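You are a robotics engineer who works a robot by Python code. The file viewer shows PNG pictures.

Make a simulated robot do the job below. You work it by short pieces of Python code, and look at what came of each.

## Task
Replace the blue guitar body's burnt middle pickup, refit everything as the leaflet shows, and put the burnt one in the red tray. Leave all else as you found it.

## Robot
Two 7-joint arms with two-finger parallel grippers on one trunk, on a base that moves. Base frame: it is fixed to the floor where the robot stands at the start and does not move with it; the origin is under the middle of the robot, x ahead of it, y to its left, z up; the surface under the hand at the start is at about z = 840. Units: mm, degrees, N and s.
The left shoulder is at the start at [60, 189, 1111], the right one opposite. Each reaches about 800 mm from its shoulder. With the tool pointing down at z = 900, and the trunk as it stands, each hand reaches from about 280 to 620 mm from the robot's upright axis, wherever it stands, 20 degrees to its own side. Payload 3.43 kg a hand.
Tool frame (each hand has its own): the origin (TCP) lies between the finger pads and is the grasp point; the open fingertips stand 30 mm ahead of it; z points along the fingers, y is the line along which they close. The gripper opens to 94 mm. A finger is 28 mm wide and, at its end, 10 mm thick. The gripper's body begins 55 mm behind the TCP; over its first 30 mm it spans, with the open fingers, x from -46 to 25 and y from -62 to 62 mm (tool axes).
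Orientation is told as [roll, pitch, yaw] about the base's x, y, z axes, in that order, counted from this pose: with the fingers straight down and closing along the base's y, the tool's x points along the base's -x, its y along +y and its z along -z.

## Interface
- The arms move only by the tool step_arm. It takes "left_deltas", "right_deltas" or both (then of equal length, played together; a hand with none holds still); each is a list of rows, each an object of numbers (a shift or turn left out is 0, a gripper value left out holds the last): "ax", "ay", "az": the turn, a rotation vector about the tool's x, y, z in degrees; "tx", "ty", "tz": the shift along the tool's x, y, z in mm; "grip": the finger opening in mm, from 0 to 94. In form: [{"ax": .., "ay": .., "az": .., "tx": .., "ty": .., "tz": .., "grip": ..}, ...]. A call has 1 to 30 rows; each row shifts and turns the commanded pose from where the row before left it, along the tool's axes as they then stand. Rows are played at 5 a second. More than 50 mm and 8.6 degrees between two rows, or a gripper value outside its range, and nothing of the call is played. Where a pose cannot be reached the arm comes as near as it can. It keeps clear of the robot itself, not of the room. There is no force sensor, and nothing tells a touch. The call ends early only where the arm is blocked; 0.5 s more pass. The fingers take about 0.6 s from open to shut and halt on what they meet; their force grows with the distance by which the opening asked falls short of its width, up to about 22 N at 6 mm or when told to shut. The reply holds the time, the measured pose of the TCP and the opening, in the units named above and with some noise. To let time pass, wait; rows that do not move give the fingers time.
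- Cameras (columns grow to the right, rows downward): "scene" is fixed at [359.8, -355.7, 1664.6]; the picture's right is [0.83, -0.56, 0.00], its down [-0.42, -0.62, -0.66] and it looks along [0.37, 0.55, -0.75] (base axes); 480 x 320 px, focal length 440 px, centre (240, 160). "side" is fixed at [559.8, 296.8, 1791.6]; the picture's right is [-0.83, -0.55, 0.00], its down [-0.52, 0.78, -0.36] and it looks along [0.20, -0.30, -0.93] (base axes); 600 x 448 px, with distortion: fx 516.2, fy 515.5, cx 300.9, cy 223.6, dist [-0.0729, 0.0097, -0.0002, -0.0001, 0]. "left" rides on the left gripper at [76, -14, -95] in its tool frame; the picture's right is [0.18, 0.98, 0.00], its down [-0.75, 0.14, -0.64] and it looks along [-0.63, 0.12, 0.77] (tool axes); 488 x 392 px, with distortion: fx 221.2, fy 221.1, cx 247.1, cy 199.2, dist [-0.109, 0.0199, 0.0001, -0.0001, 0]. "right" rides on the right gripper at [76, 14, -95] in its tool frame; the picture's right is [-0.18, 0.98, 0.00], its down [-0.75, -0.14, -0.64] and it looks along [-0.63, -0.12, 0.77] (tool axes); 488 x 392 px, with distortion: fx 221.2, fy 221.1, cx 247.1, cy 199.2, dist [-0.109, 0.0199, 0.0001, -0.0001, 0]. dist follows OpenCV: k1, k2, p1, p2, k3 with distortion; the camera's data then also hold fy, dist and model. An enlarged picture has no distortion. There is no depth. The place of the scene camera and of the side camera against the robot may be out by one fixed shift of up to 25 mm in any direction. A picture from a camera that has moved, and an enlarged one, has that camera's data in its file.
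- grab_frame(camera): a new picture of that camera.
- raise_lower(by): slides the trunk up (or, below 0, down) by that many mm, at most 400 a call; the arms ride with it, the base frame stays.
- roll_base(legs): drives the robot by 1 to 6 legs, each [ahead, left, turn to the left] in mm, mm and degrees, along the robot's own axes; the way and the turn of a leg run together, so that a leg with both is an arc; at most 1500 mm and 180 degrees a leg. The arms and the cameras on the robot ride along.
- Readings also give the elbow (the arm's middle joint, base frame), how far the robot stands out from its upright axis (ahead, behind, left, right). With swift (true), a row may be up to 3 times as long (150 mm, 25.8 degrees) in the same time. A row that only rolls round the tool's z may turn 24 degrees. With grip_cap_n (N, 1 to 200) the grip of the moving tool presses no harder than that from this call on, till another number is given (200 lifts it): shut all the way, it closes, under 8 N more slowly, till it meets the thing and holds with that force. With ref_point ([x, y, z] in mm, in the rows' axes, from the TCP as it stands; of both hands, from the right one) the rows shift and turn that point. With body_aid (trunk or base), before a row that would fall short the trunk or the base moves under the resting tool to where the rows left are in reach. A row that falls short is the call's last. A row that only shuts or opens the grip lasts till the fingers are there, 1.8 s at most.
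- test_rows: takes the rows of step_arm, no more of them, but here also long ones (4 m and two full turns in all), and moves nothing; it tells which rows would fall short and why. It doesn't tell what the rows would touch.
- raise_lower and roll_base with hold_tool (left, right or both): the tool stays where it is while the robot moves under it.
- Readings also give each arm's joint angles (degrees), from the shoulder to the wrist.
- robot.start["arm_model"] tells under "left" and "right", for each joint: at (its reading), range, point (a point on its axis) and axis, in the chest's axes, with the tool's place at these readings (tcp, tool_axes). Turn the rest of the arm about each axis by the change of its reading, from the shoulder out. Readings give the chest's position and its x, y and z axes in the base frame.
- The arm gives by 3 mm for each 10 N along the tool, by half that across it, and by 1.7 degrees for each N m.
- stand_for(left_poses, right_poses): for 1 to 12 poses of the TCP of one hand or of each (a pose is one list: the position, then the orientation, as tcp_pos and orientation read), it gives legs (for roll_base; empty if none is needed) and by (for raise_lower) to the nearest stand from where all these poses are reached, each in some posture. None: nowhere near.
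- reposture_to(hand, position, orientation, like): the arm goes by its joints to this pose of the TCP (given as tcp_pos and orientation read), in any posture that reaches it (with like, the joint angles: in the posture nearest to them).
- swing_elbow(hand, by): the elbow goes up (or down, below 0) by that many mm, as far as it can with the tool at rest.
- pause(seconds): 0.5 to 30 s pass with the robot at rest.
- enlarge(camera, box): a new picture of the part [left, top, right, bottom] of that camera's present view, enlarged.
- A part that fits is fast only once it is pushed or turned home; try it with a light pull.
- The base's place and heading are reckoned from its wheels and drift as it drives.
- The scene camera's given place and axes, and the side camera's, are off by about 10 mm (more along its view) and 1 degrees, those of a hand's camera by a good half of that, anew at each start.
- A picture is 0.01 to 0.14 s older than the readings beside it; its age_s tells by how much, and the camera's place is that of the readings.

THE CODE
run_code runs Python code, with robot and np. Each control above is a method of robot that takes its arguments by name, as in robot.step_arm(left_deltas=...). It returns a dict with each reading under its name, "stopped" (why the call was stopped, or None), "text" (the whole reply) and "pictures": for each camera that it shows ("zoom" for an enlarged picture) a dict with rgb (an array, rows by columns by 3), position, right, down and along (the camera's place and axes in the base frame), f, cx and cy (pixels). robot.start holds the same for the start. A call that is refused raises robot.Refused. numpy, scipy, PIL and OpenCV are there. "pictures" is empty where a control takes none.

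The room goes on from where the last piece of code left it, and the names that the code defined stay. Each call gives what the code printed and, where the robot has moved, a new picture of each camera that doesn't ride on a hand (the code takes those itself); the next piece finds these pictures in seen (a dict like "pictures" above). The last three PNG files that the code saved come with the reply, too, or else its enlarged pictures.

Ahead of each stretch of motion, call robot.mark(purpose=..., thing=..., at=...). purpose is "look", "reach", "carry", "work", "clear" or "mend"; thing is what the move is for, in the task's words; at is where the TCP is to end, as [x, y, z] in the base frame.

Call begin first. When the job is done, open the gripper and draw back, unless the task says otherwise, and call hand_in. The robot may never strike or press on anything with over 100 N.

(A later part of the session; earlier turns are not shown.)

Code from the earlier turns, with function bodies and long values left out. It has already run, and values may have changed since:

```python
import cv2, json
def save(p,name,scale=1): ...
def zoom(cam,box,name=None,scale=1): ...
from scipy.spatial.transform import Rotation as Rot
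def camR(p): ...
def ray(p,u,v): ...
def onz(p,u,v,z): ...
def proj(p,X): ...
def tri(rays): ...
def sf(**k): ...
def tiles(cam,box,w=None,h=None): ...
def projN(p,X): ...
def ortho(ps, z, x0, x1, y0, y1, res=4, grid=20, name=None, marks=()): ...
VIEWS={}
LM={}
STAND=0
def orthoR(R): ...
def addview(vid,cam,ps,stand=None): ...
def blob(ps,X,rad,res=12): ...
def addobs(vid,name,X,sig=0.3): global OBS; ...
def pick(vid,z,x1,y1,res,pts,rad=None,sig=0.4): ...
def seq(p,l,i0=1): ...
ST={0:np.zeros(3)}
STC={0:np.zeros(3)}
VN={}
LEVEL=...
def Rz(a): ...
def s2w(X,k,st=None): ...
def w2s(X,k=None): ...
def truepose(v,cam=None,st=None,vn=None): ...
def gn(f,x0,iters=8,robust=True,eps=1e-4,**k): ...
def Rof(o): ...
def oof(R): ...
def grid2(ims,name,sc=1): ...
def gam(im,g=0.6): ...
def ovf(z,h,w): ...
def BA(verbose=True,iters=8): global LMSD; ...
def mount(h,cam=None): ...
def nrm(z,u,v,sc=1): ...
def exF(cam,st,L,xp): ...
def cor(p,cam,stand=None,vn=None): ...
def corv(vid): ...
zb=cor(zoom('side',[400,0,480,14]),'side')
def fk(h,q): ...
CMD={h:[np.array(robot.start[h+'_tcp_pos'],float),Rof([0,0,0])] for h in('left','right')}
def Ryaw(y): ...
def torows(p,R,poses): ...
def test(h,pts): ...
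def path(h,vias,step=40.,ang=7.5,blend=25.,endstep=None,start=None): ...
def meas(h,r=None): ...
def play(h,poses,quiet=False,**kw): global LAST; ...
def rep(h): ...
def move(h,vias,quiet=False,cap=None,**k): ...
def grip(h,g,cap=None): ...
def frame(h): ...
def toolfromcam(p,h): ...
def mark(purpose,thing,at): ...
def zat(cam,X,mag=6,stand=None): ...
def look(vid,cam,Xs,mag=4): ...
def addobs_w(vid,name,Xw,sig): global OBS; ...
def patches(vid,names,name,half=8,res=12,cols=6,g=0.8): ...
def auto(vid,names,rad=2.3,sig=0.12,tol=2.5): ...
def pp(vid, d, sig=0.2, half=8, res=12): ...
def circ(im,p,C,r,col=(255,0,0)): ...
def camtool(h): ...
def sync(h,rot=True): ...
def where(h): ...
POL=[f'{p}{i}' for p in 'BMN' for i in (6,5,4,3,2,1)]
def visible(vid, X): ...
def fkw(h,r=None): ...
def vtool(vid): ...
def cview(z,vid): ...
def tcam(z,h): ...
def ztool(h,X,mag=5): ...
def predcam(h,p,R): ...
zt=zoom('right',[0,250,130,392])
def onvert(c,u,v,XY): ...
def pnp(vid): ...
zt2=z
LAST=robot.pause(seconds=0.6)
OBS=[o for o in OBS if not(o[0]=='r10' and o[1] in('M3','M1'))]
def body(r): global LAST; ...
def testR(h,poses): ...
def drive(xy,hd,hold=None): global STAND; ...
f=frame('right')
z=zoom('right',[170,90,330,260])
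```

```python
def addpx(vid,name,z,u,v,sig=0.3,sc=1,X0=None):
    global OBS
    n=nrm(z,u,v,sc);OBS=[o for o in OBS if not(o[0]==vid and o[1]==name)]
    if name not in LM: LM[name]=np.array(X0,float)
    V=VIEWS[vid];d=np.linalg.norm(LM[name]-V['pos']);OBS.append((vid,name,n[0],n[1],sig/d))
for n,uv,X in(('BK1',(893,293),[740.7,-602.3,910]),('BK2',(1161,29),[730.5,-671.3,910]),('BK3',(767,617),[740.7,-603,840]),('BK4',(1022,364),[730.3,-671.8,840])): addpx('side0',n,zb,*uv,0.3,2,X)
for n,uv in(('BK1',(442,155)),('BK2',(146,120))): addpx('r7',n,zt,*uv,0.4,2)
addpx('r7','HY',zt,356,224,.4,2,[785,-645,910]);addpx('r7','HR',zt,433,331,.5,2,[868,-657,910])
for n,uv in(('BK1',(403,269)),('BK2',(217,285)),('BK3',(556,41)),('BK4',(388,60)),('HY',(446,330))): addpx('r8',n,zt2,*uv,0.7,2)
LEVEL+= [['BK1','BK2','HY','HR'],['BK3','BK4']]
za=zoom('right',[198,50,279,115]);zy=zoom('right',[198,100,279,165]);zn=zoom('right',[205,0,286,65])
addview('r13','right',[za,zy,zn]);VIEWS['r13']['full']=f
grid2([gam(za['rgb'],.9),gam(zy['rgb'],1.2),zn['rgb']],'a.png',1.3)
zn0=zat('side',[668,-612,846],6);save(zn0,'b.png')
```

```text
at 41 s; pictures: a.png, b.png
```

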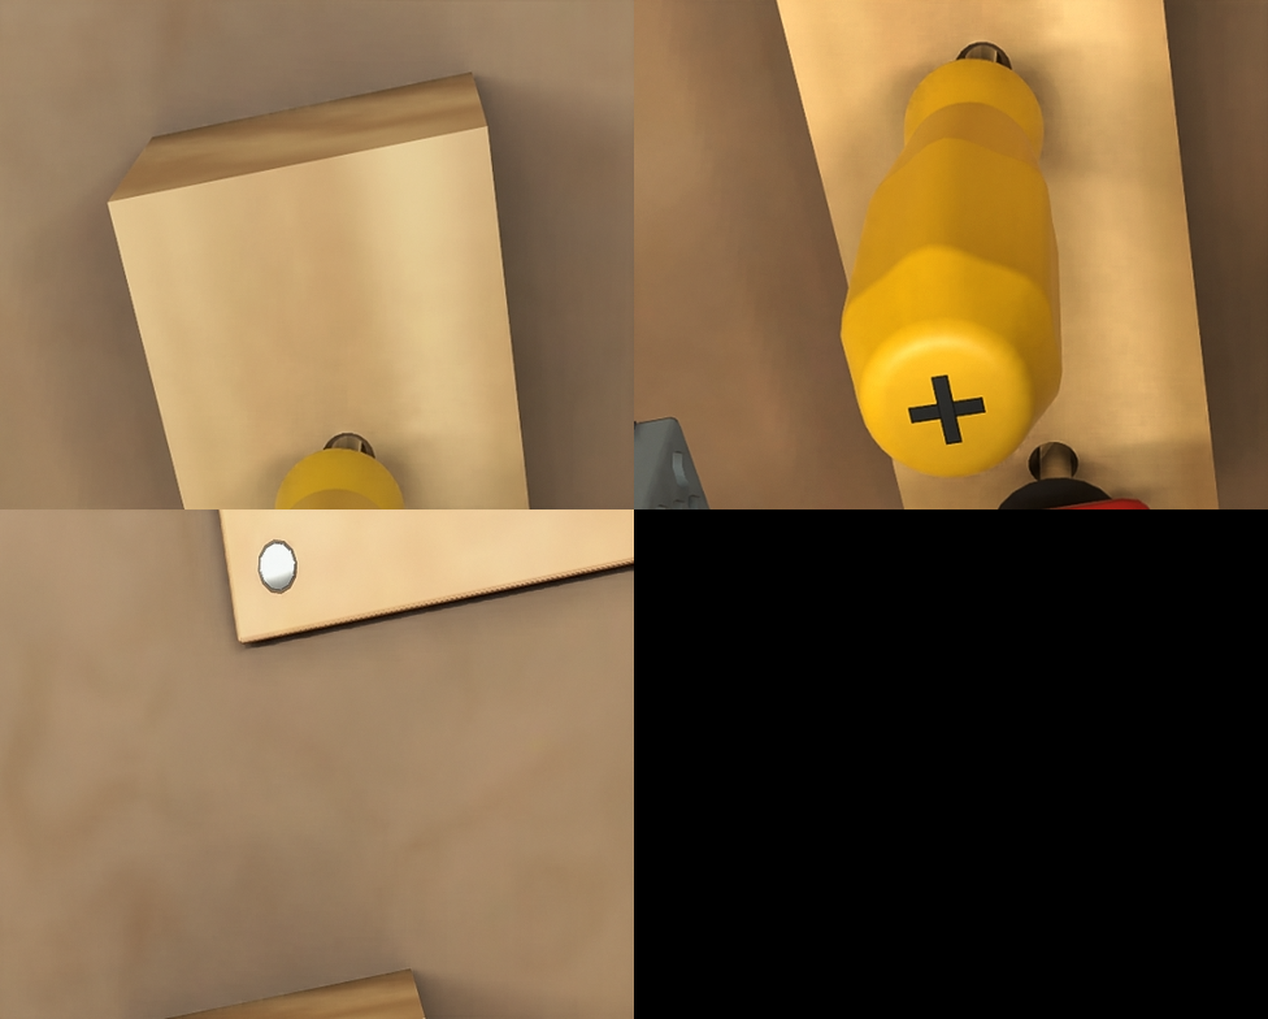

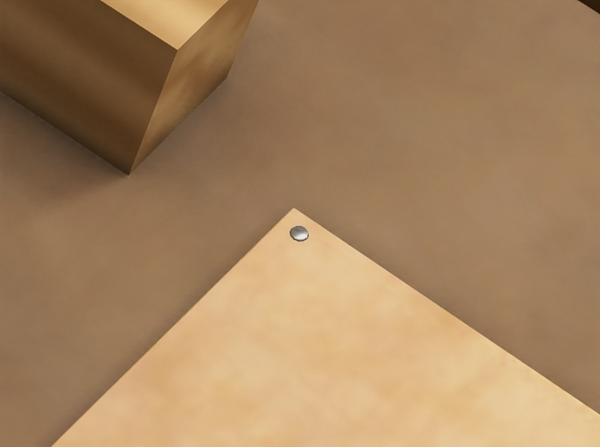

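```python
for n,uv in(('BK1',(488,127)),('BK2',(107,202)),('BK3',(472,72)),('BK4',(153,137)),('HY',(350,459))): addpx('r13',n,za,*uv,0.3,1.3)
addpx('r13','HR',zy,1053-634.4,464,0.3,1.3)
addpx('side0','NL3',zn0,299,233,0.3,1,[664,-608,846]);addpx('r13','NL3',zn,277,567-509.6,0.3,1.3);LEVEL[6].append('NL3')
BA()
for n in ['BK1','BK2','BK3','BK4','HY','HR','NL3','NL1']: print(n,LM[n],LMSD[n])
c=cview(zy,'r13');hy=LM['HY']
top,e=onvert(c,(947-634.4)/1.3,410/1.3,hy[:2]);print('top',top,e)
print(onvert(c,(940-634.4)/1.3,246/1.3,hy[:2]+[-15,2.3]),onvert(c,(952-634.4)/1.3,138/1.3,hy[:2]+[-15,2.3]))
a=patches('r13',[[hy[0],hy[1],1021],[hy[0],hy[1],top[2]],[hy[0],hy[1],980]],'a.png',half=20,res=10,cols=3,g=1.5)
print(vtool('r13')[0],w2s(vtool('r13')[0]),w2s(hy))
```

```text
side0 51 rms 0.40 [] 
scene0 26 rms 0.23 [] 
r0 19 rms 0.32 [] [ 0.3  -0.1  -0.61  0.03  0.02  0.02]
l0 14 rms 0.32 [] [ 0.1   0.3   0.2  -0.07 -0.04  0.02]
r1 22 rms 0.21 [] [ 0.28 -0.34 -0.22  0.01 -0.04  0.04]
r2 17 rms 0.24 [] [-0.15  0.62  0.08 -0.06  0.1   0.04]
r3 26 rms 0.16 [] [-0.61 -0.61  0.12  0.01  0.05  0.05]
r4 10 rms 0.19 [] [ 0.11  0.88  0.54  0.03 -0.01 -0.06]
r5 9 rms 0.33 [] [ 0.26  0.08 -0.28 -0.03  0.02 -0.06]
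r6 9 rms 0.12 [] [-0.44  0.41  0.23 -0.06 -0.07 -0.04]
r7 10 rms 0.39 [] [ 0.21  0.07 -0.02 -0.01 -0.    0.08]
r8 24 rms 0.34 [] [ 0.07 -0.76  0.31 -0.02  0.01  0.02]
r10 8 rms 0.12 [] [-0.7  -0.01 -0.37  0.01 -0.08  0.02]
r11 17 rms 0.13 [] [ 0.2  -0.1  -0.1   0.04 -0.01 -0.04]
r13 7 rms 0.55 [] [ 0.01 -0.28  0.34  0.06 -0.01 -0.02]
side [-6.55 -4.64 -7.12  0.07 -0.08 -0.02] +- [1.68 1.44 2.07 0.08 0.1  0.08]
scene [  7.25 -14.13 -25.75   0.41   1.08  -0.75] +- [3.28 3.09 1.68 0.19 0.2  0.13]
left [ 2.21  3.19  4.75 -0.69 -0.28 -0.25] +- [0.49 0.66 1.11 0.19 0.16 0.12]
right [-3.58  1.23  1.88 -0.3   0.08 -0.03] +- [0.27 0.51 1.08 0.08 0.08 0.08]
{0: array([0., 0., 0.]), 1: array([0.63, 0.34, 1.12])} {'fg': array([13.84, 47.75,  0.1 ])}
extra [-0.05 -0.17  0.15  0.72  0.03  0.62  0.02 -1.04  0.    0.13  0.13  0.14 -0.15 -0.67  0.03  0.32 -0.23  0.64  0.2 ]
BK1 [ 740.72 -604.62  909.33] [1.   1.03 1.17]
BK2 [ 730.28 -673.56  909.36] [1.06 1.12 1.17]
BK3 [ 740.48 -604.74  839.97] [1.02 1.06 1.22]
BK4 [ 730.   -673.52  839.97] [1.07 1.14 1.23]
HY [ 786.72 -646.97  909.45] [1.09 1.13 1.18]
HR [ 871.15 -659.94  909.35] [1.21 1.27 1.19]
NL3 [ 667.58 -611.24  845.76] [0.98 1.02 1.19]
NL1 [ 401.16 -332.57  845.74] [0.69 0.57 1.19]
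top [ 786.03 -648.52 1042.23] -1.700220696642213
(array([ 771.62, -644.88, 1026.17]), array(-0.23)) (array([ 771.69, -644.73,  987.32]), array(-0.07))
[ 764.7  -627.45 1138.65] [ 756.28 -639.03 1138.65] [ 777.93 -658.97  909.45]
at 41 s; pictures: a.png
```

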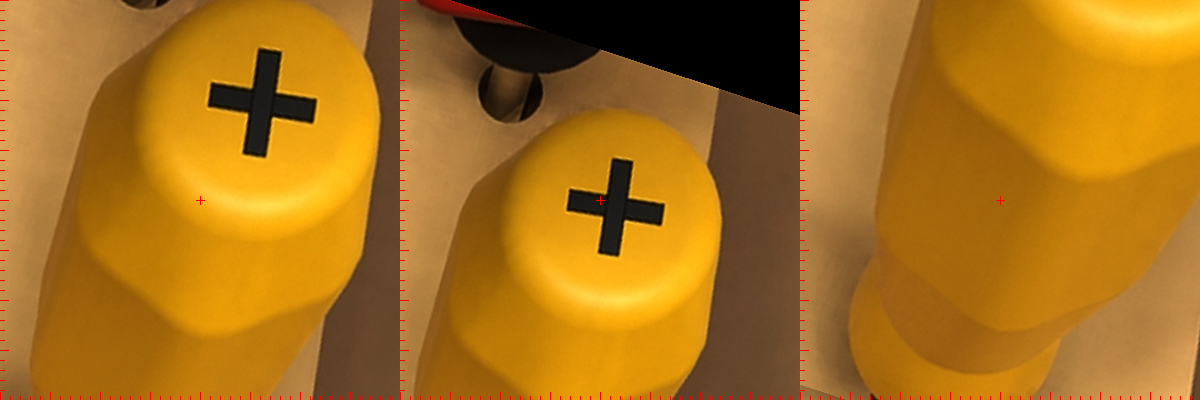

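```python
def Rs(Rw): return Rz(-ST[STAND][2])@Rw
def Rw_(R): return Rz(ST[STAND][2])@R
def wv(vias):
    out=[]
    for v in vias:
        q=v[1] if len(v)>1 else None
        if q is not None: q=Rs(Ryaw(q) if np.isscalar(q) else q)
        out.append((w2s(v[0]),q,v[2] if len(v)>2 else None))
    return out
def go(h,vias,**k): return move(h,wv(vias),**k)
def cmdw(h): return s2w(CMD[h][0],STAND),Rw_(CMD[h][1])
def setcmd(h,p=None,R=None):
    if p is not None: CMD[h][0]=w2s(p)
    if R is not None: CMD[h][1]=Rs(R)
def markw(purpose,thing,at): mark(purpose,thing,w2s(at))
def measw(h):
    p,R=meas(h);p2,R2=camtool(h);return s2w((p+p2)/2,STAND),Rw_(R2)
print(cmdw('right')[0],vtool('r13')[0])
markw('reach','screwdriver',[786.3,-648.2,1003])
go('right',[([782,-648,1105],-8.6,50),([786.3,-648.2,1078],-8.6,46)],step=25,endstep=6)
za=zat('right',[735,-640,905],4);zy=zat('right',[786,-648,1020],4)
addview('r14','right',[za,zy]);
ims=[]
for z in(za,zy):
    c=cor(z,'right');im=gam(z['rgb'],1.1).copy()
    for n in('BK1','BK2','BK3','BK4','HY'): cv2.drawMarker(im,tuple(np.int32(np.round(proj(c,LM[n])))),(255,0,0),0,9,1)
    ims.append(im)
grid2(ims,'a.png',1.3)
```

```text
[ 763.43 -628.45 1140.  ] [ 764.7  -627.45 1138.65]
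t 43.0 right pos [ 777.3 -659.9 1077.8] err [-0.18  0.29 -0.2 ] ori [0.1, 0.2, -9.6] cmd [ 0.    0.   -9.72] w 45.7 q [61.5, 68.4, 9.6, 56.4, 0.2, 45.7, -23.3]
at 43 s; pictures: scene, side, a.png
```

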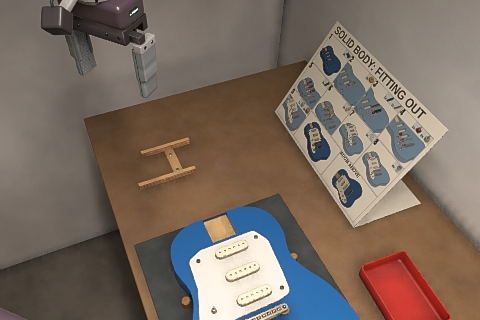

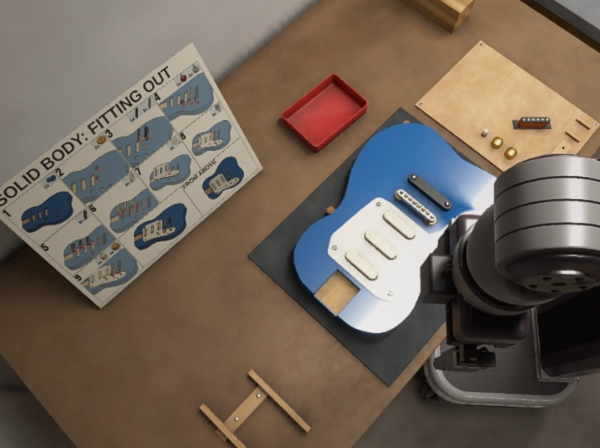

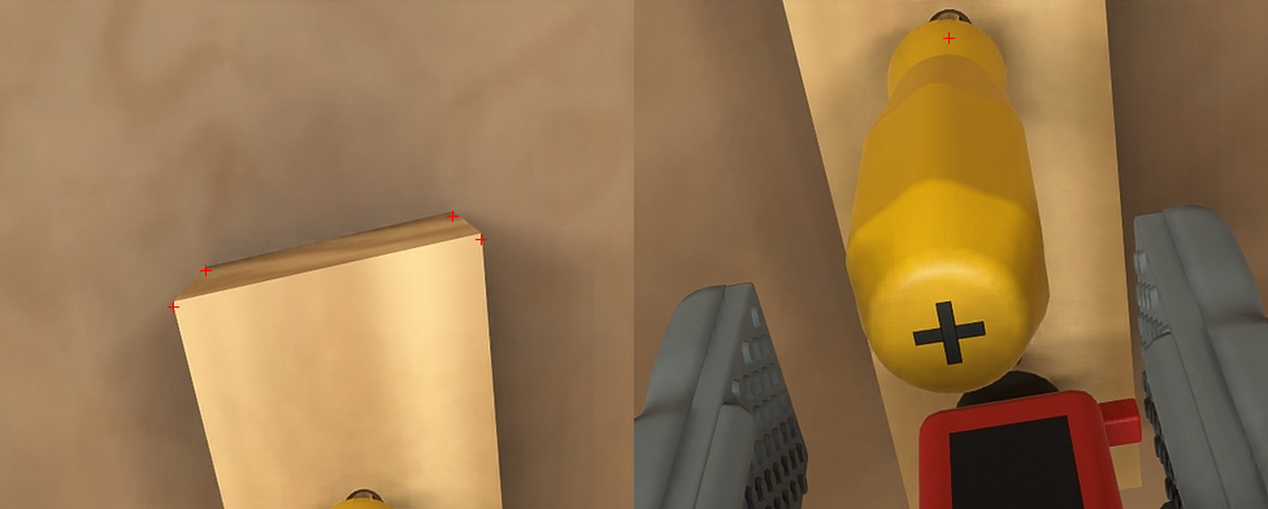

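```python
for n,uv in(('BK1',(481,233)),('BK2',(173,301)),('BK3',(452,211)),('BK4',(206,267))): addpx('r14',n,za,*uv,0.3,1.3)
addpx('r14','YT',zy,949.5-634.4,333,0.15,1.3,[786,-648.5,1042]);addpx('r13','YT',VIEWS['r13']['ps'][1],947-634.4,410,0.15,1.3)
BA(False);print(ST,VN['r13'],VN['r14'],LM['YT'],LMSD['YT'],LM['HY'])
p,R=vtool('r14');print(p,oof(R),cmdw('right')[0],measw('right')[0]);print('YT in tool',R.T@(LM['YT']-p),'HY in tool',R.T@(LM['HY']-p))
a=patches('r14',[[*LM['YT'][:2],1023],LM['YT']],'a.png',half=20,res=12,cols=2,g=1.5)
```

```text
{0: array([0., 0., 0.]), 1: array([1.35, 0.23, 1.12])} [-0.02 -0.67  0.2   0.1  -0.01 -0.03] [ 0.03  0.43  0.09  0.   -0.01  0.  ] [ 790.08 -650.32 1034.02] [3.05 1.6  5.56] [ 786.71 -646.96  909.41]
[ 785.83 -647.97 1076.28] [ 0.27  0.2  -8.46] [ 786.98 -648.36 1078.  ] [ 786.13 -647.96 1076.94]
YT in tool [-4.7  -1.9  42.23] HY in tool [ -1.29   0.35 166.86]
at 43 s; pictures: a.png
```

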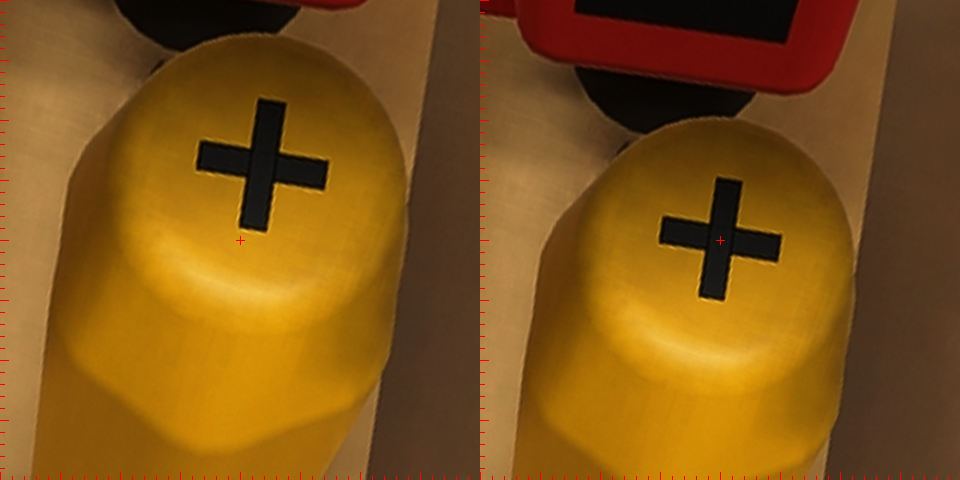

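```python
def yellow(im):
    im=im.astype(int);return (im[...,0]>1.9*im[...,2]+25)&(im[...,1]>0.58*im[...,0])&(im[...,2]<70)
def sil(z,vid,zs):
    c=cview(z,vid);hy=LM['HY'];d=hy[:2]-c['position'][:2];d/=np.linalg.norm(d);n=np.array([-d[1],d[0],0])
    s=np.arange(-25,25,0.05);out=[]
    for zz in zs:
        X=np.array([hy[0],hy[1],zz])+s[:,None]*n;u,v=projN(c,X)
        ok=(u>0)&(u<487)&(v>0)&(v<391)
        im=cv2.remap(np.ascontiguousarray(z['rgb']),u[None].astype('f4'),v[None].astype('f4'),cv2.INTER_LINEAR)[0]
        m=yellow(im)&ok
        if m.any():
            i=np.where(m)[0]
            if ok[max(i[0]-5,0)] and ok[min(i[-1]+5,len(s)-1)]: out.append((zz,(s[i[0]]+s[i[-1]])/2,s[i[-1]]-s[i[0]]))
    print(vid,'n',n);print(np.array(out).T);return n,np.array(out)
a7=sil(zt,'r7',np.arange(935,1040,6));a8=sil(zt2,'r8',np.arange(935,1040,6))
```

```text
r7 n [0.59 0.81 0.  ]
[[935.   941.   947.   953.   959.   965.   971.   977.   983.   989.   995.  ]
 [ -0.5   -0.72  -0.75  -0.77  -0.87  -0.95  -1.    -0.85  -0.85  -0.9   -0.92]
 [ 23.2   23.15  22.2   21.25  22.85  24.7   26.6   28.9   30.2   30.4   30.55]]
r8 n [0.87 0.49 0.  ]
[[ 935.    941.    947.    953.    959.    965.    971.    977.    983.    989.    995.   1001.   1007.   1013.  ]
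 [   0.25    0.25    0.25    0.3     0.38    0.43    0.48    0.53    0.55    0.58    0.6     0.63    0.68    0.75]
 [  22.3    23.2    22.2    21.1    22.45   24.15   25.75   27.45   28.5    28.65   28.9    28.95   28.95   29.1 ]]
at 43 s; pictures: none, as the robot has not moved
```

```python
def lean(ax,ay):
    z=np.array([ax,ay,1.]);z/=np.linalg.norm(z);v=np.cross([0,0,1],z);n=np.linalg.norm(v)
    return Rot.from_rotvec(v/n*np.arcsin(n)).as_matrix() if n>1e-9 else np.eye(3)
LY=np.array([0.0185,-0.019,1]);PY=np.array([789.0,-649.8,998]);RY=lean(*LY[:2])@Ryaw(-8.6)
setcmd('right',cmdw('right')[0]+[-0.7,0.3,-1])
go('right',[(PY+LY*62,RY,44),(PY,RY,40)],step=22,endstep=6,blend=8)
za=zat('right',[735,-640,905],3);zy=zat('right',[788,-648,960],3)
addview('r15','right',[za,zy]);
ims=[]
for z in(za,zy):
    c=cor(z,'right');im=gam(z['rgb'],1.0).copy()
    for n in('BK1','BK2','BK3','BK4','HY'): cv2.drawMarker(im,tuple(np.int32(np.round(proj(c,LM[n])))),(255,0,0),0,9,1)
    ims.append(im)
grid2(ims,'a.png',1.3);print(measw('right')[0],oof(measw('right')[1]),oof(RY))
```

```text
t 44.8 right pos [ 779.5 -660.2  997.6] err [ 0.03  1.47 -0.4 ] ori [0.6, 1.4, -9.5] cmd [ 0.92  1.21 -9.71] w 40.1 q [61.5, 85.2, 5.8, 42.6, 0.1, 48.0, -23.2]
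[ 788.71 -648.91  997.35] [ 0.66  1.57 -8.46] [ 0.92  1.21 -8.59]
at 45 s; pictures: scene, side, a.png
```

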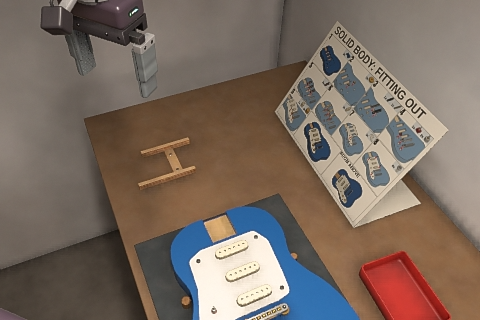

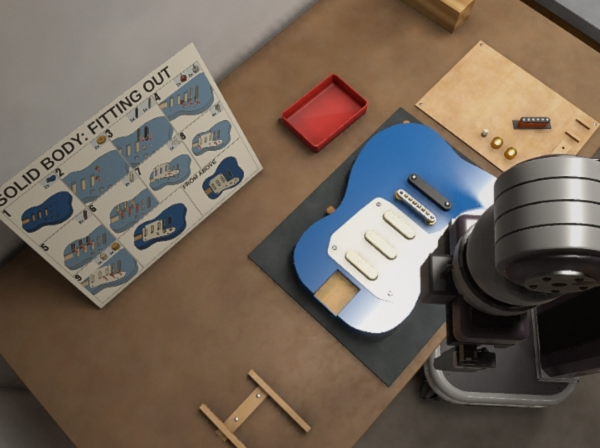

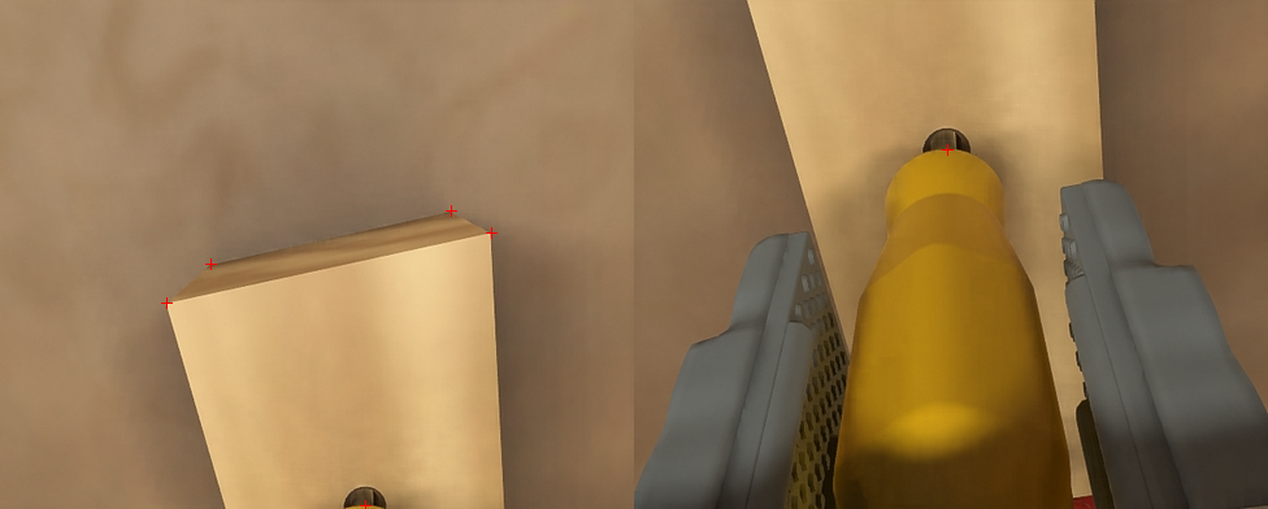

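```python
for n,uv in(('BK1',(491,233)),('BK2',(167,303)),('BK3',(451,211)),('BK4',(211,265))): addpx('r15',n,za,*uv,0.3,1.3)
addpx('r15','HY',zy,946.5-634.4,152,.3,1.3);pnp('r15')
grip('right',0)
GY=[cmdw('right'),measw('right')]
zg=ztool('right',[0,0,80],4)
markw('carry','screwdriver',PY+LY*95)
go('right',[(PY+LY*70,RY),(PY+LY*70+[0,0,28],-8.6)],step=20,endstep=10,blend=5)
z=ztool('right',[0,0,120],4);z6=ztool('right',[0,0,145],6)
ims=[]
for q in(zg,z,z6):
    im=gam(q['rgb'],.9).copy()
    for t in range(60,170,10): cv2.drawMarker(im,tuple(np.int32(np.round(proj(q,[0,0,t])))),(255,0,0),0,5,1)
    ims.append(im)
grid2(ims,'a.png',1.3)
```

```text
r15 5 rms 0.50 vn [ 0.2  -0.14  0.04  0.01 -0.03 -0.04] tool [ 788.37 -649.32  996.97] [ 0.61  1.59 -8.44]
t 45.4 right pos [ 780.  -659.8  997.8] err [ 0.53  1.87 -0.2 ] ori [0.5, 1.2, -9.6] cmd [ 0.92  1.21 -9.71] w 27.1 q [61.5, 84.6, 6.3, 43.2, 0.1, 47.1, -23.1]
t 47.7 right pos [ 781.4 -662.2 1096.5] err [0.66 0.83 0.5 ] ori [-0.1, -0.2, -9.6] cmd [ 0.    0.   -9.72] w 27.1 q [61.5, 66.1, 9.5, 56.6, 0.1, 47.5, -23.2]
at 48 s; pictures: scene, side, a.png
```

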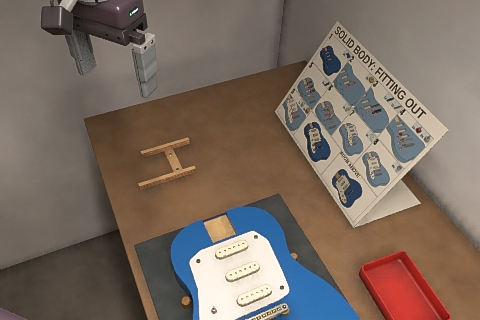

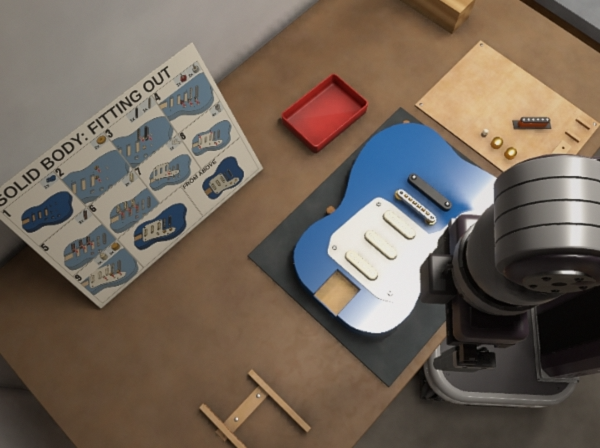

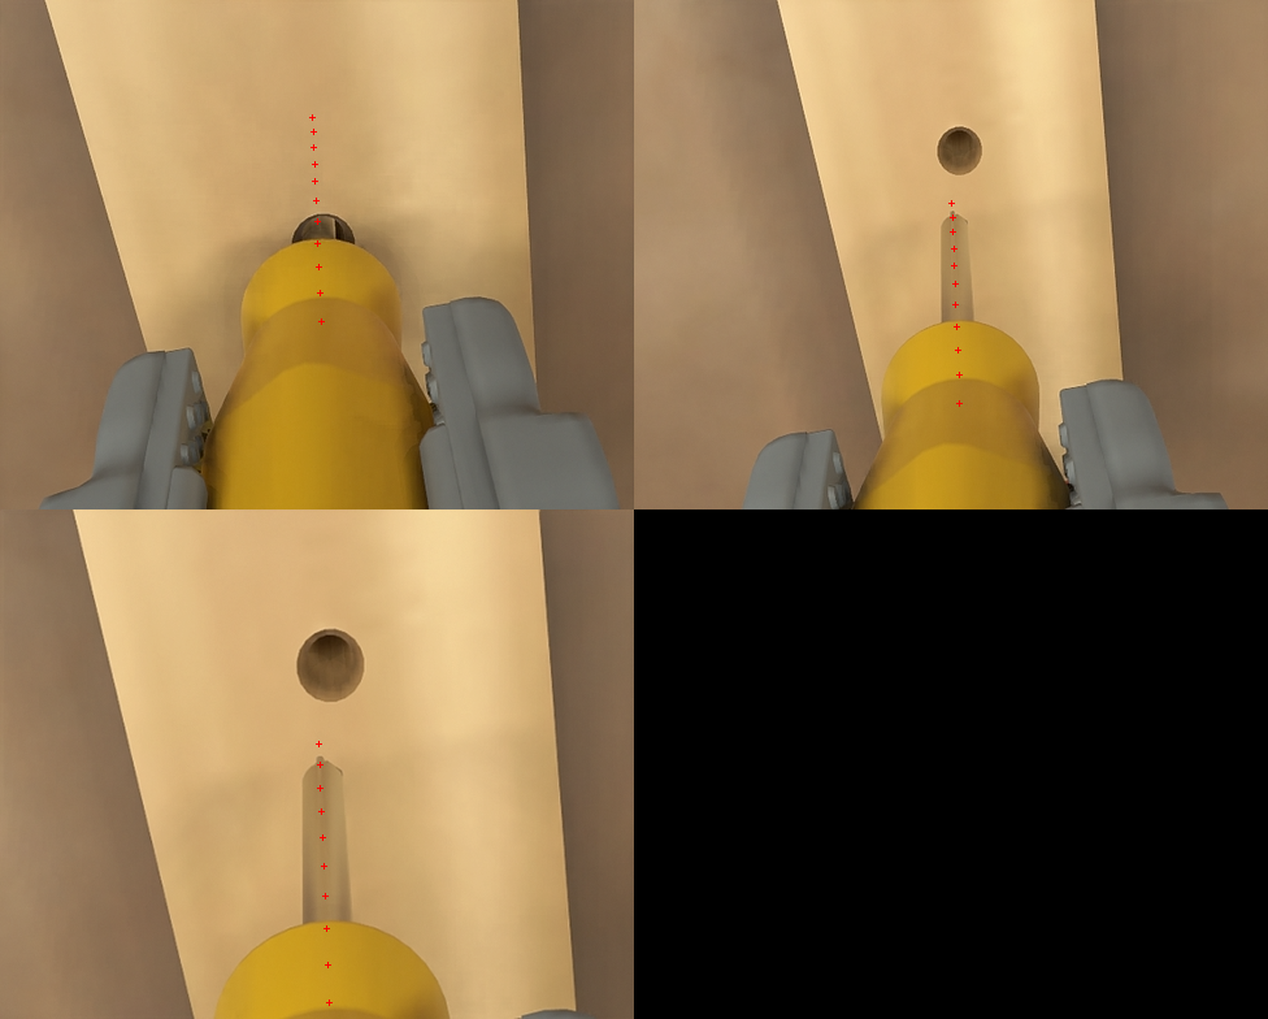

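```python
za=zat('right',[740,-640,905],5);zy=zat('right',[787,-648,909],5)
addview('r16','right',[za,zy])
ims=[]
for z in(za,zy):
    c=cor(z,'right');im=gam(z['rgb'],1.0).copy()
    for n in('BK1','BK2','BK3','BK4','HY'): cv2.drawMarker(im,tuple(np.int32(np.round(proj(c,LM[n])))),(255,0,0),0,9,1)
    ims.append(im)
grid2(ims,'a.png',1.3)
ZA16,ZY16=za,zy
AW=np.array([*s2w([187.2,-236.7,0],1)[:2]]);WW=np.array([78.5,-101.])
markw('carry','screwdriver',[471,-144,1060])
drive(w2s([*WW,0])[:2],28.7)
```

```text
leg [-28.0, 172.2, 0.0]
t: 49.4
left_tcp_pos: [409.0, 261.8, 1331.0]
left_orientation: [0.3, 0.1, 28.8]
left_gripper_width: 94.1
left_joint angles: [-3.0, 20.4, 7.2, 97.3, 0.0, 55.1, 2.9]
left_elbow: [186.3, 162.5, 1664.0]
right_tcp_pos: [677.2, -531.1, 1094.8]
right_orientation: [0.2, 0.0, -9.6]
right_gripper_width: 27.1
right_joint angles: [61.6, 66.3, 9.4, 56.5, 0.2, 47.7, -23.3]
right_elbow: [482.3, -403.2, 1461.4]
trunk travel left (down, up): [-962.0, 28.0]
robot x, y, heading: [81.3, -103.3, 29.0]
stands out: [510.0, 240.0, 255.0, 715.0]
chest position: [86.8, -106.6, 1390.3]
chest axes: [[0.8766, 0.4812, -0.0019], [-0.4811, 0.8766, 0.0046], [0.0039, -0.0031, 1.0]]
t 49.4 left pos [ 409.   261.8 1331. ] err [ 6.17 -5.73 -0.2 ] ori [0.3, 0.1, 28.8] cmd [ 0.   0.  29.1] w 94.1 q [-3.0, 20.4, 7.2, 97.3, 0.0, 55.1, 2.9]
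t 49.4 right pos [ 677.2 -531.1 1094.8] err [ 0.04 -4.59 -1.2 ] ori [0.2, 0.0, -9.6] cmd [ 0.    0.   -9.42] w 27.1 q [61.6, 66.3, 9.4, 56.5, 0.2, 47.7, -23.3]
at 49 s; pictures: scene, side, a.png
```

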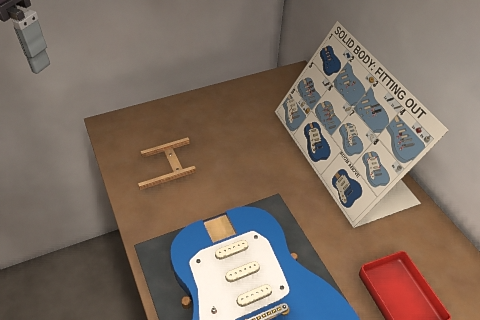

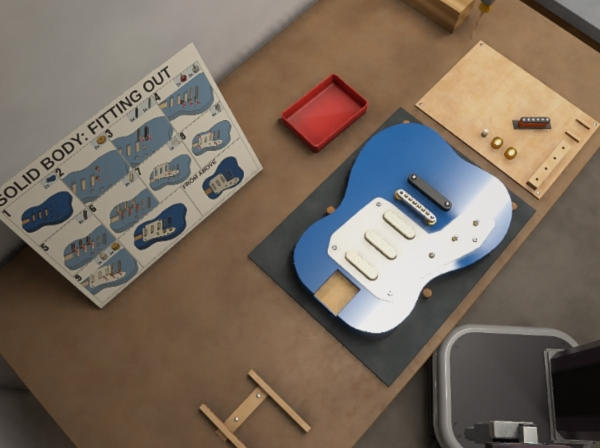

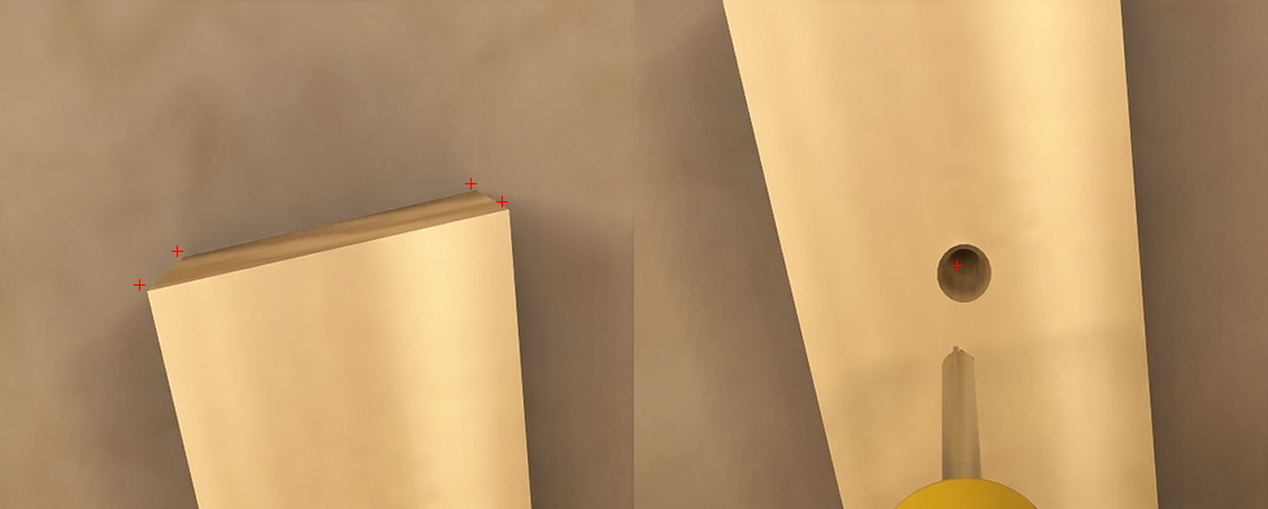

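```python
for n,uv in(('BK1',(509,209)),('BK2',(147,291)),('BK3',(477,190)),('BK4',(184,258))): addpx('r16',n,ZA16,*uv,0.3,1.3)
addpx('r16','HY',ZY16,964-634.4,273,.2,1.3)
sd=LM['SD']
go('right',[([560,-300,1100],-55),([sd[0],sd[1],1072],-99)],blend=60,endstep=8)
f=frame('right');save(f,'a.png',2)
tipw=measw('right')[0]-[0,0,148]
zs=zat('side',tipw,6);save(zs,'b.png',1.5)
```

```text
t 53.1 right pos [ 471.  -149.3 1071.2] err [-0.43  0.18 -0.8 ] ori [0.4, 0.3, -100.2] cmd [   0.      0.   -100.12] w 27.2 q [8.8, 22.1, 52.0, 105.5, 25.0, 0.0, 95.2]
at 53 s; pictures: scene, side, a.png, b.png
```

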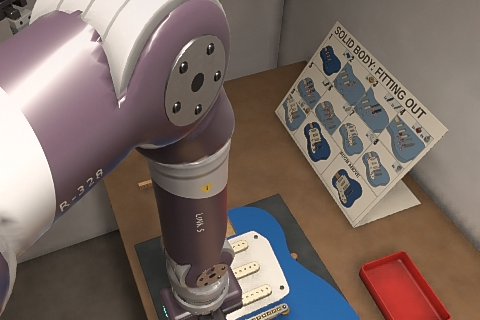

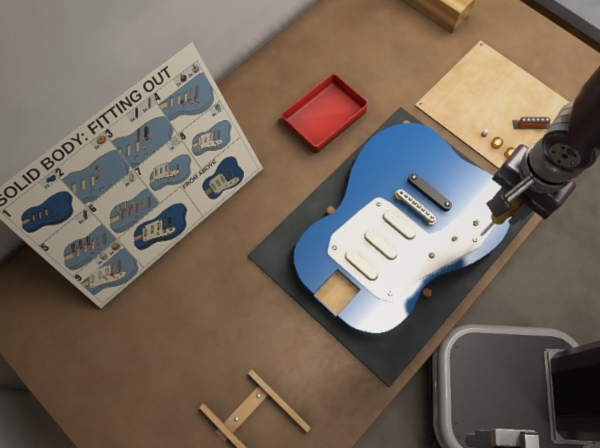

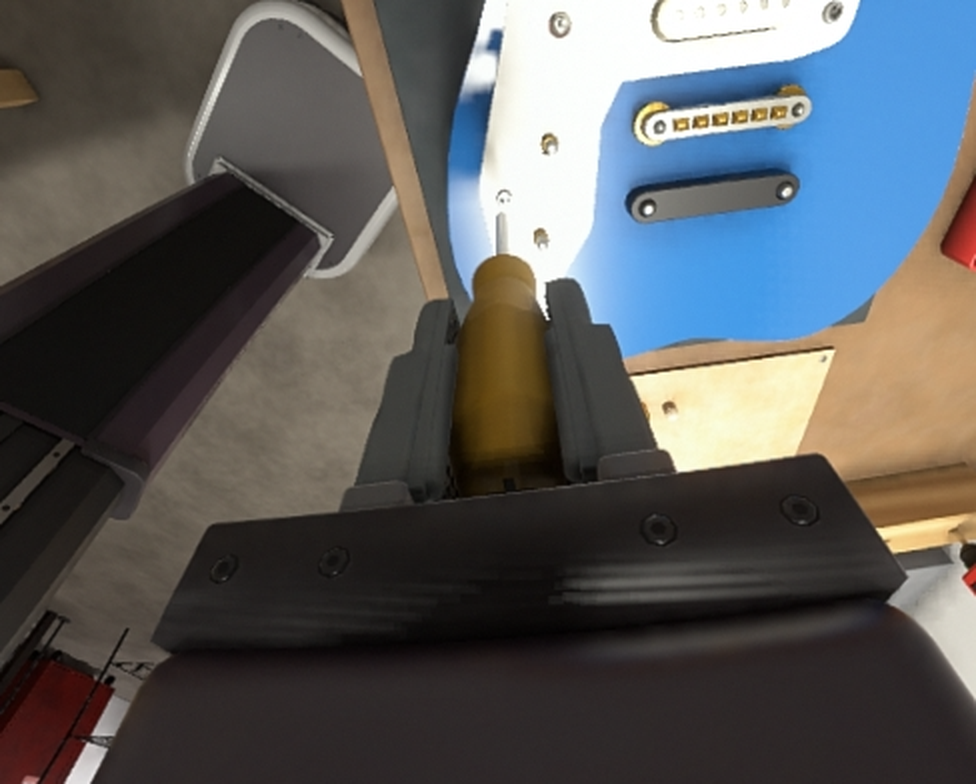

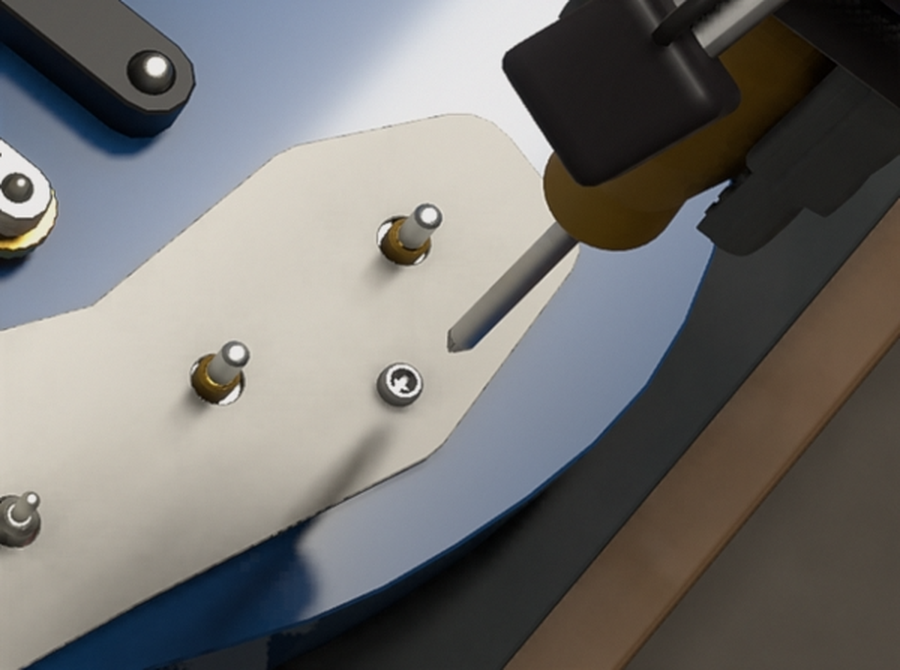

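```python
print(LAST['text'])
# shaft tops as landmarks
LM['T1']=np.array([*LM['Q1'][:2],909.]);LM['T2']=np.array([*LM['Q2'][:2],909.]);LM['T3']=np.array([*LM['Q3'][:2],911.])
LM['E1']=np.array([624.,-177,903]);
look('r17','right',POL[:6]+['SD','SB','Q1','Q2','Q3','G1','G2'],mag=5)
auto('r17',POL[:6],tol=5)
patches('r17',['SD','SB','Q1','Q2','Q3','G1','G2','T1','T2','T3'],'a.png')
patches('side1',['SD','SB','Q1','Q2','Q3','G1','G2','T1','T2','T3','SA','SC'],'b.png')
zl=zat('left',tipw,6);zr=ztool('right',[0,0,150],6);zsc=None
grid2([gam(zl['rgb'],.9),gam(zr['rgb'],1.2)],'c.png',1.3)
```

```text
t: 53.1
left_tcp_pos: [405.2, 267.4, 1330.9]
left_orientation: [0.0, 0.1, 28.8]
left_gripper_width: 94.1
left_joint angles: [-3.0, 20.4, 7.2, 97.3, 0.0, 55.1, 3.0]
left_elbow: [187.4, 160.2, 1664.3]
right_tcp_pos: [471.0, -149.3, 1071.2]
right_orientation: [0.4, 0.3, -100.2]
right_gripper_width: 27.2
right_joint angles: [8.8, 22.1, 52.0, 105.5, 25.0, 0.0, 95.2]
right_elbow: [430.6, -165.7, 1549.1]
right joints allow a turn about the tool's z of: [210.0, -360.0]
trunk travel left (down, up): [-962.0, 28.0]
robot x, y, heading: [81.3, -103.2, 29.0]
stands out: [509.0, 240.0, 257.0, 278.0]
chest position: [82.5, -101.9, 1389.4]
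chest axes: [[0.8766, 0.4812, -0.0016], [-0.4812, 0.8766, 0.0002], [0.0014, 0.0006, 1.0]]
r17 [('B2', [-2.45, -1.65], np.float64(2.94)), ('B1', [-2.33, -2.39], np.float64(2.31))]
at 53 s; pictures: a.png, b.png, c.png
```

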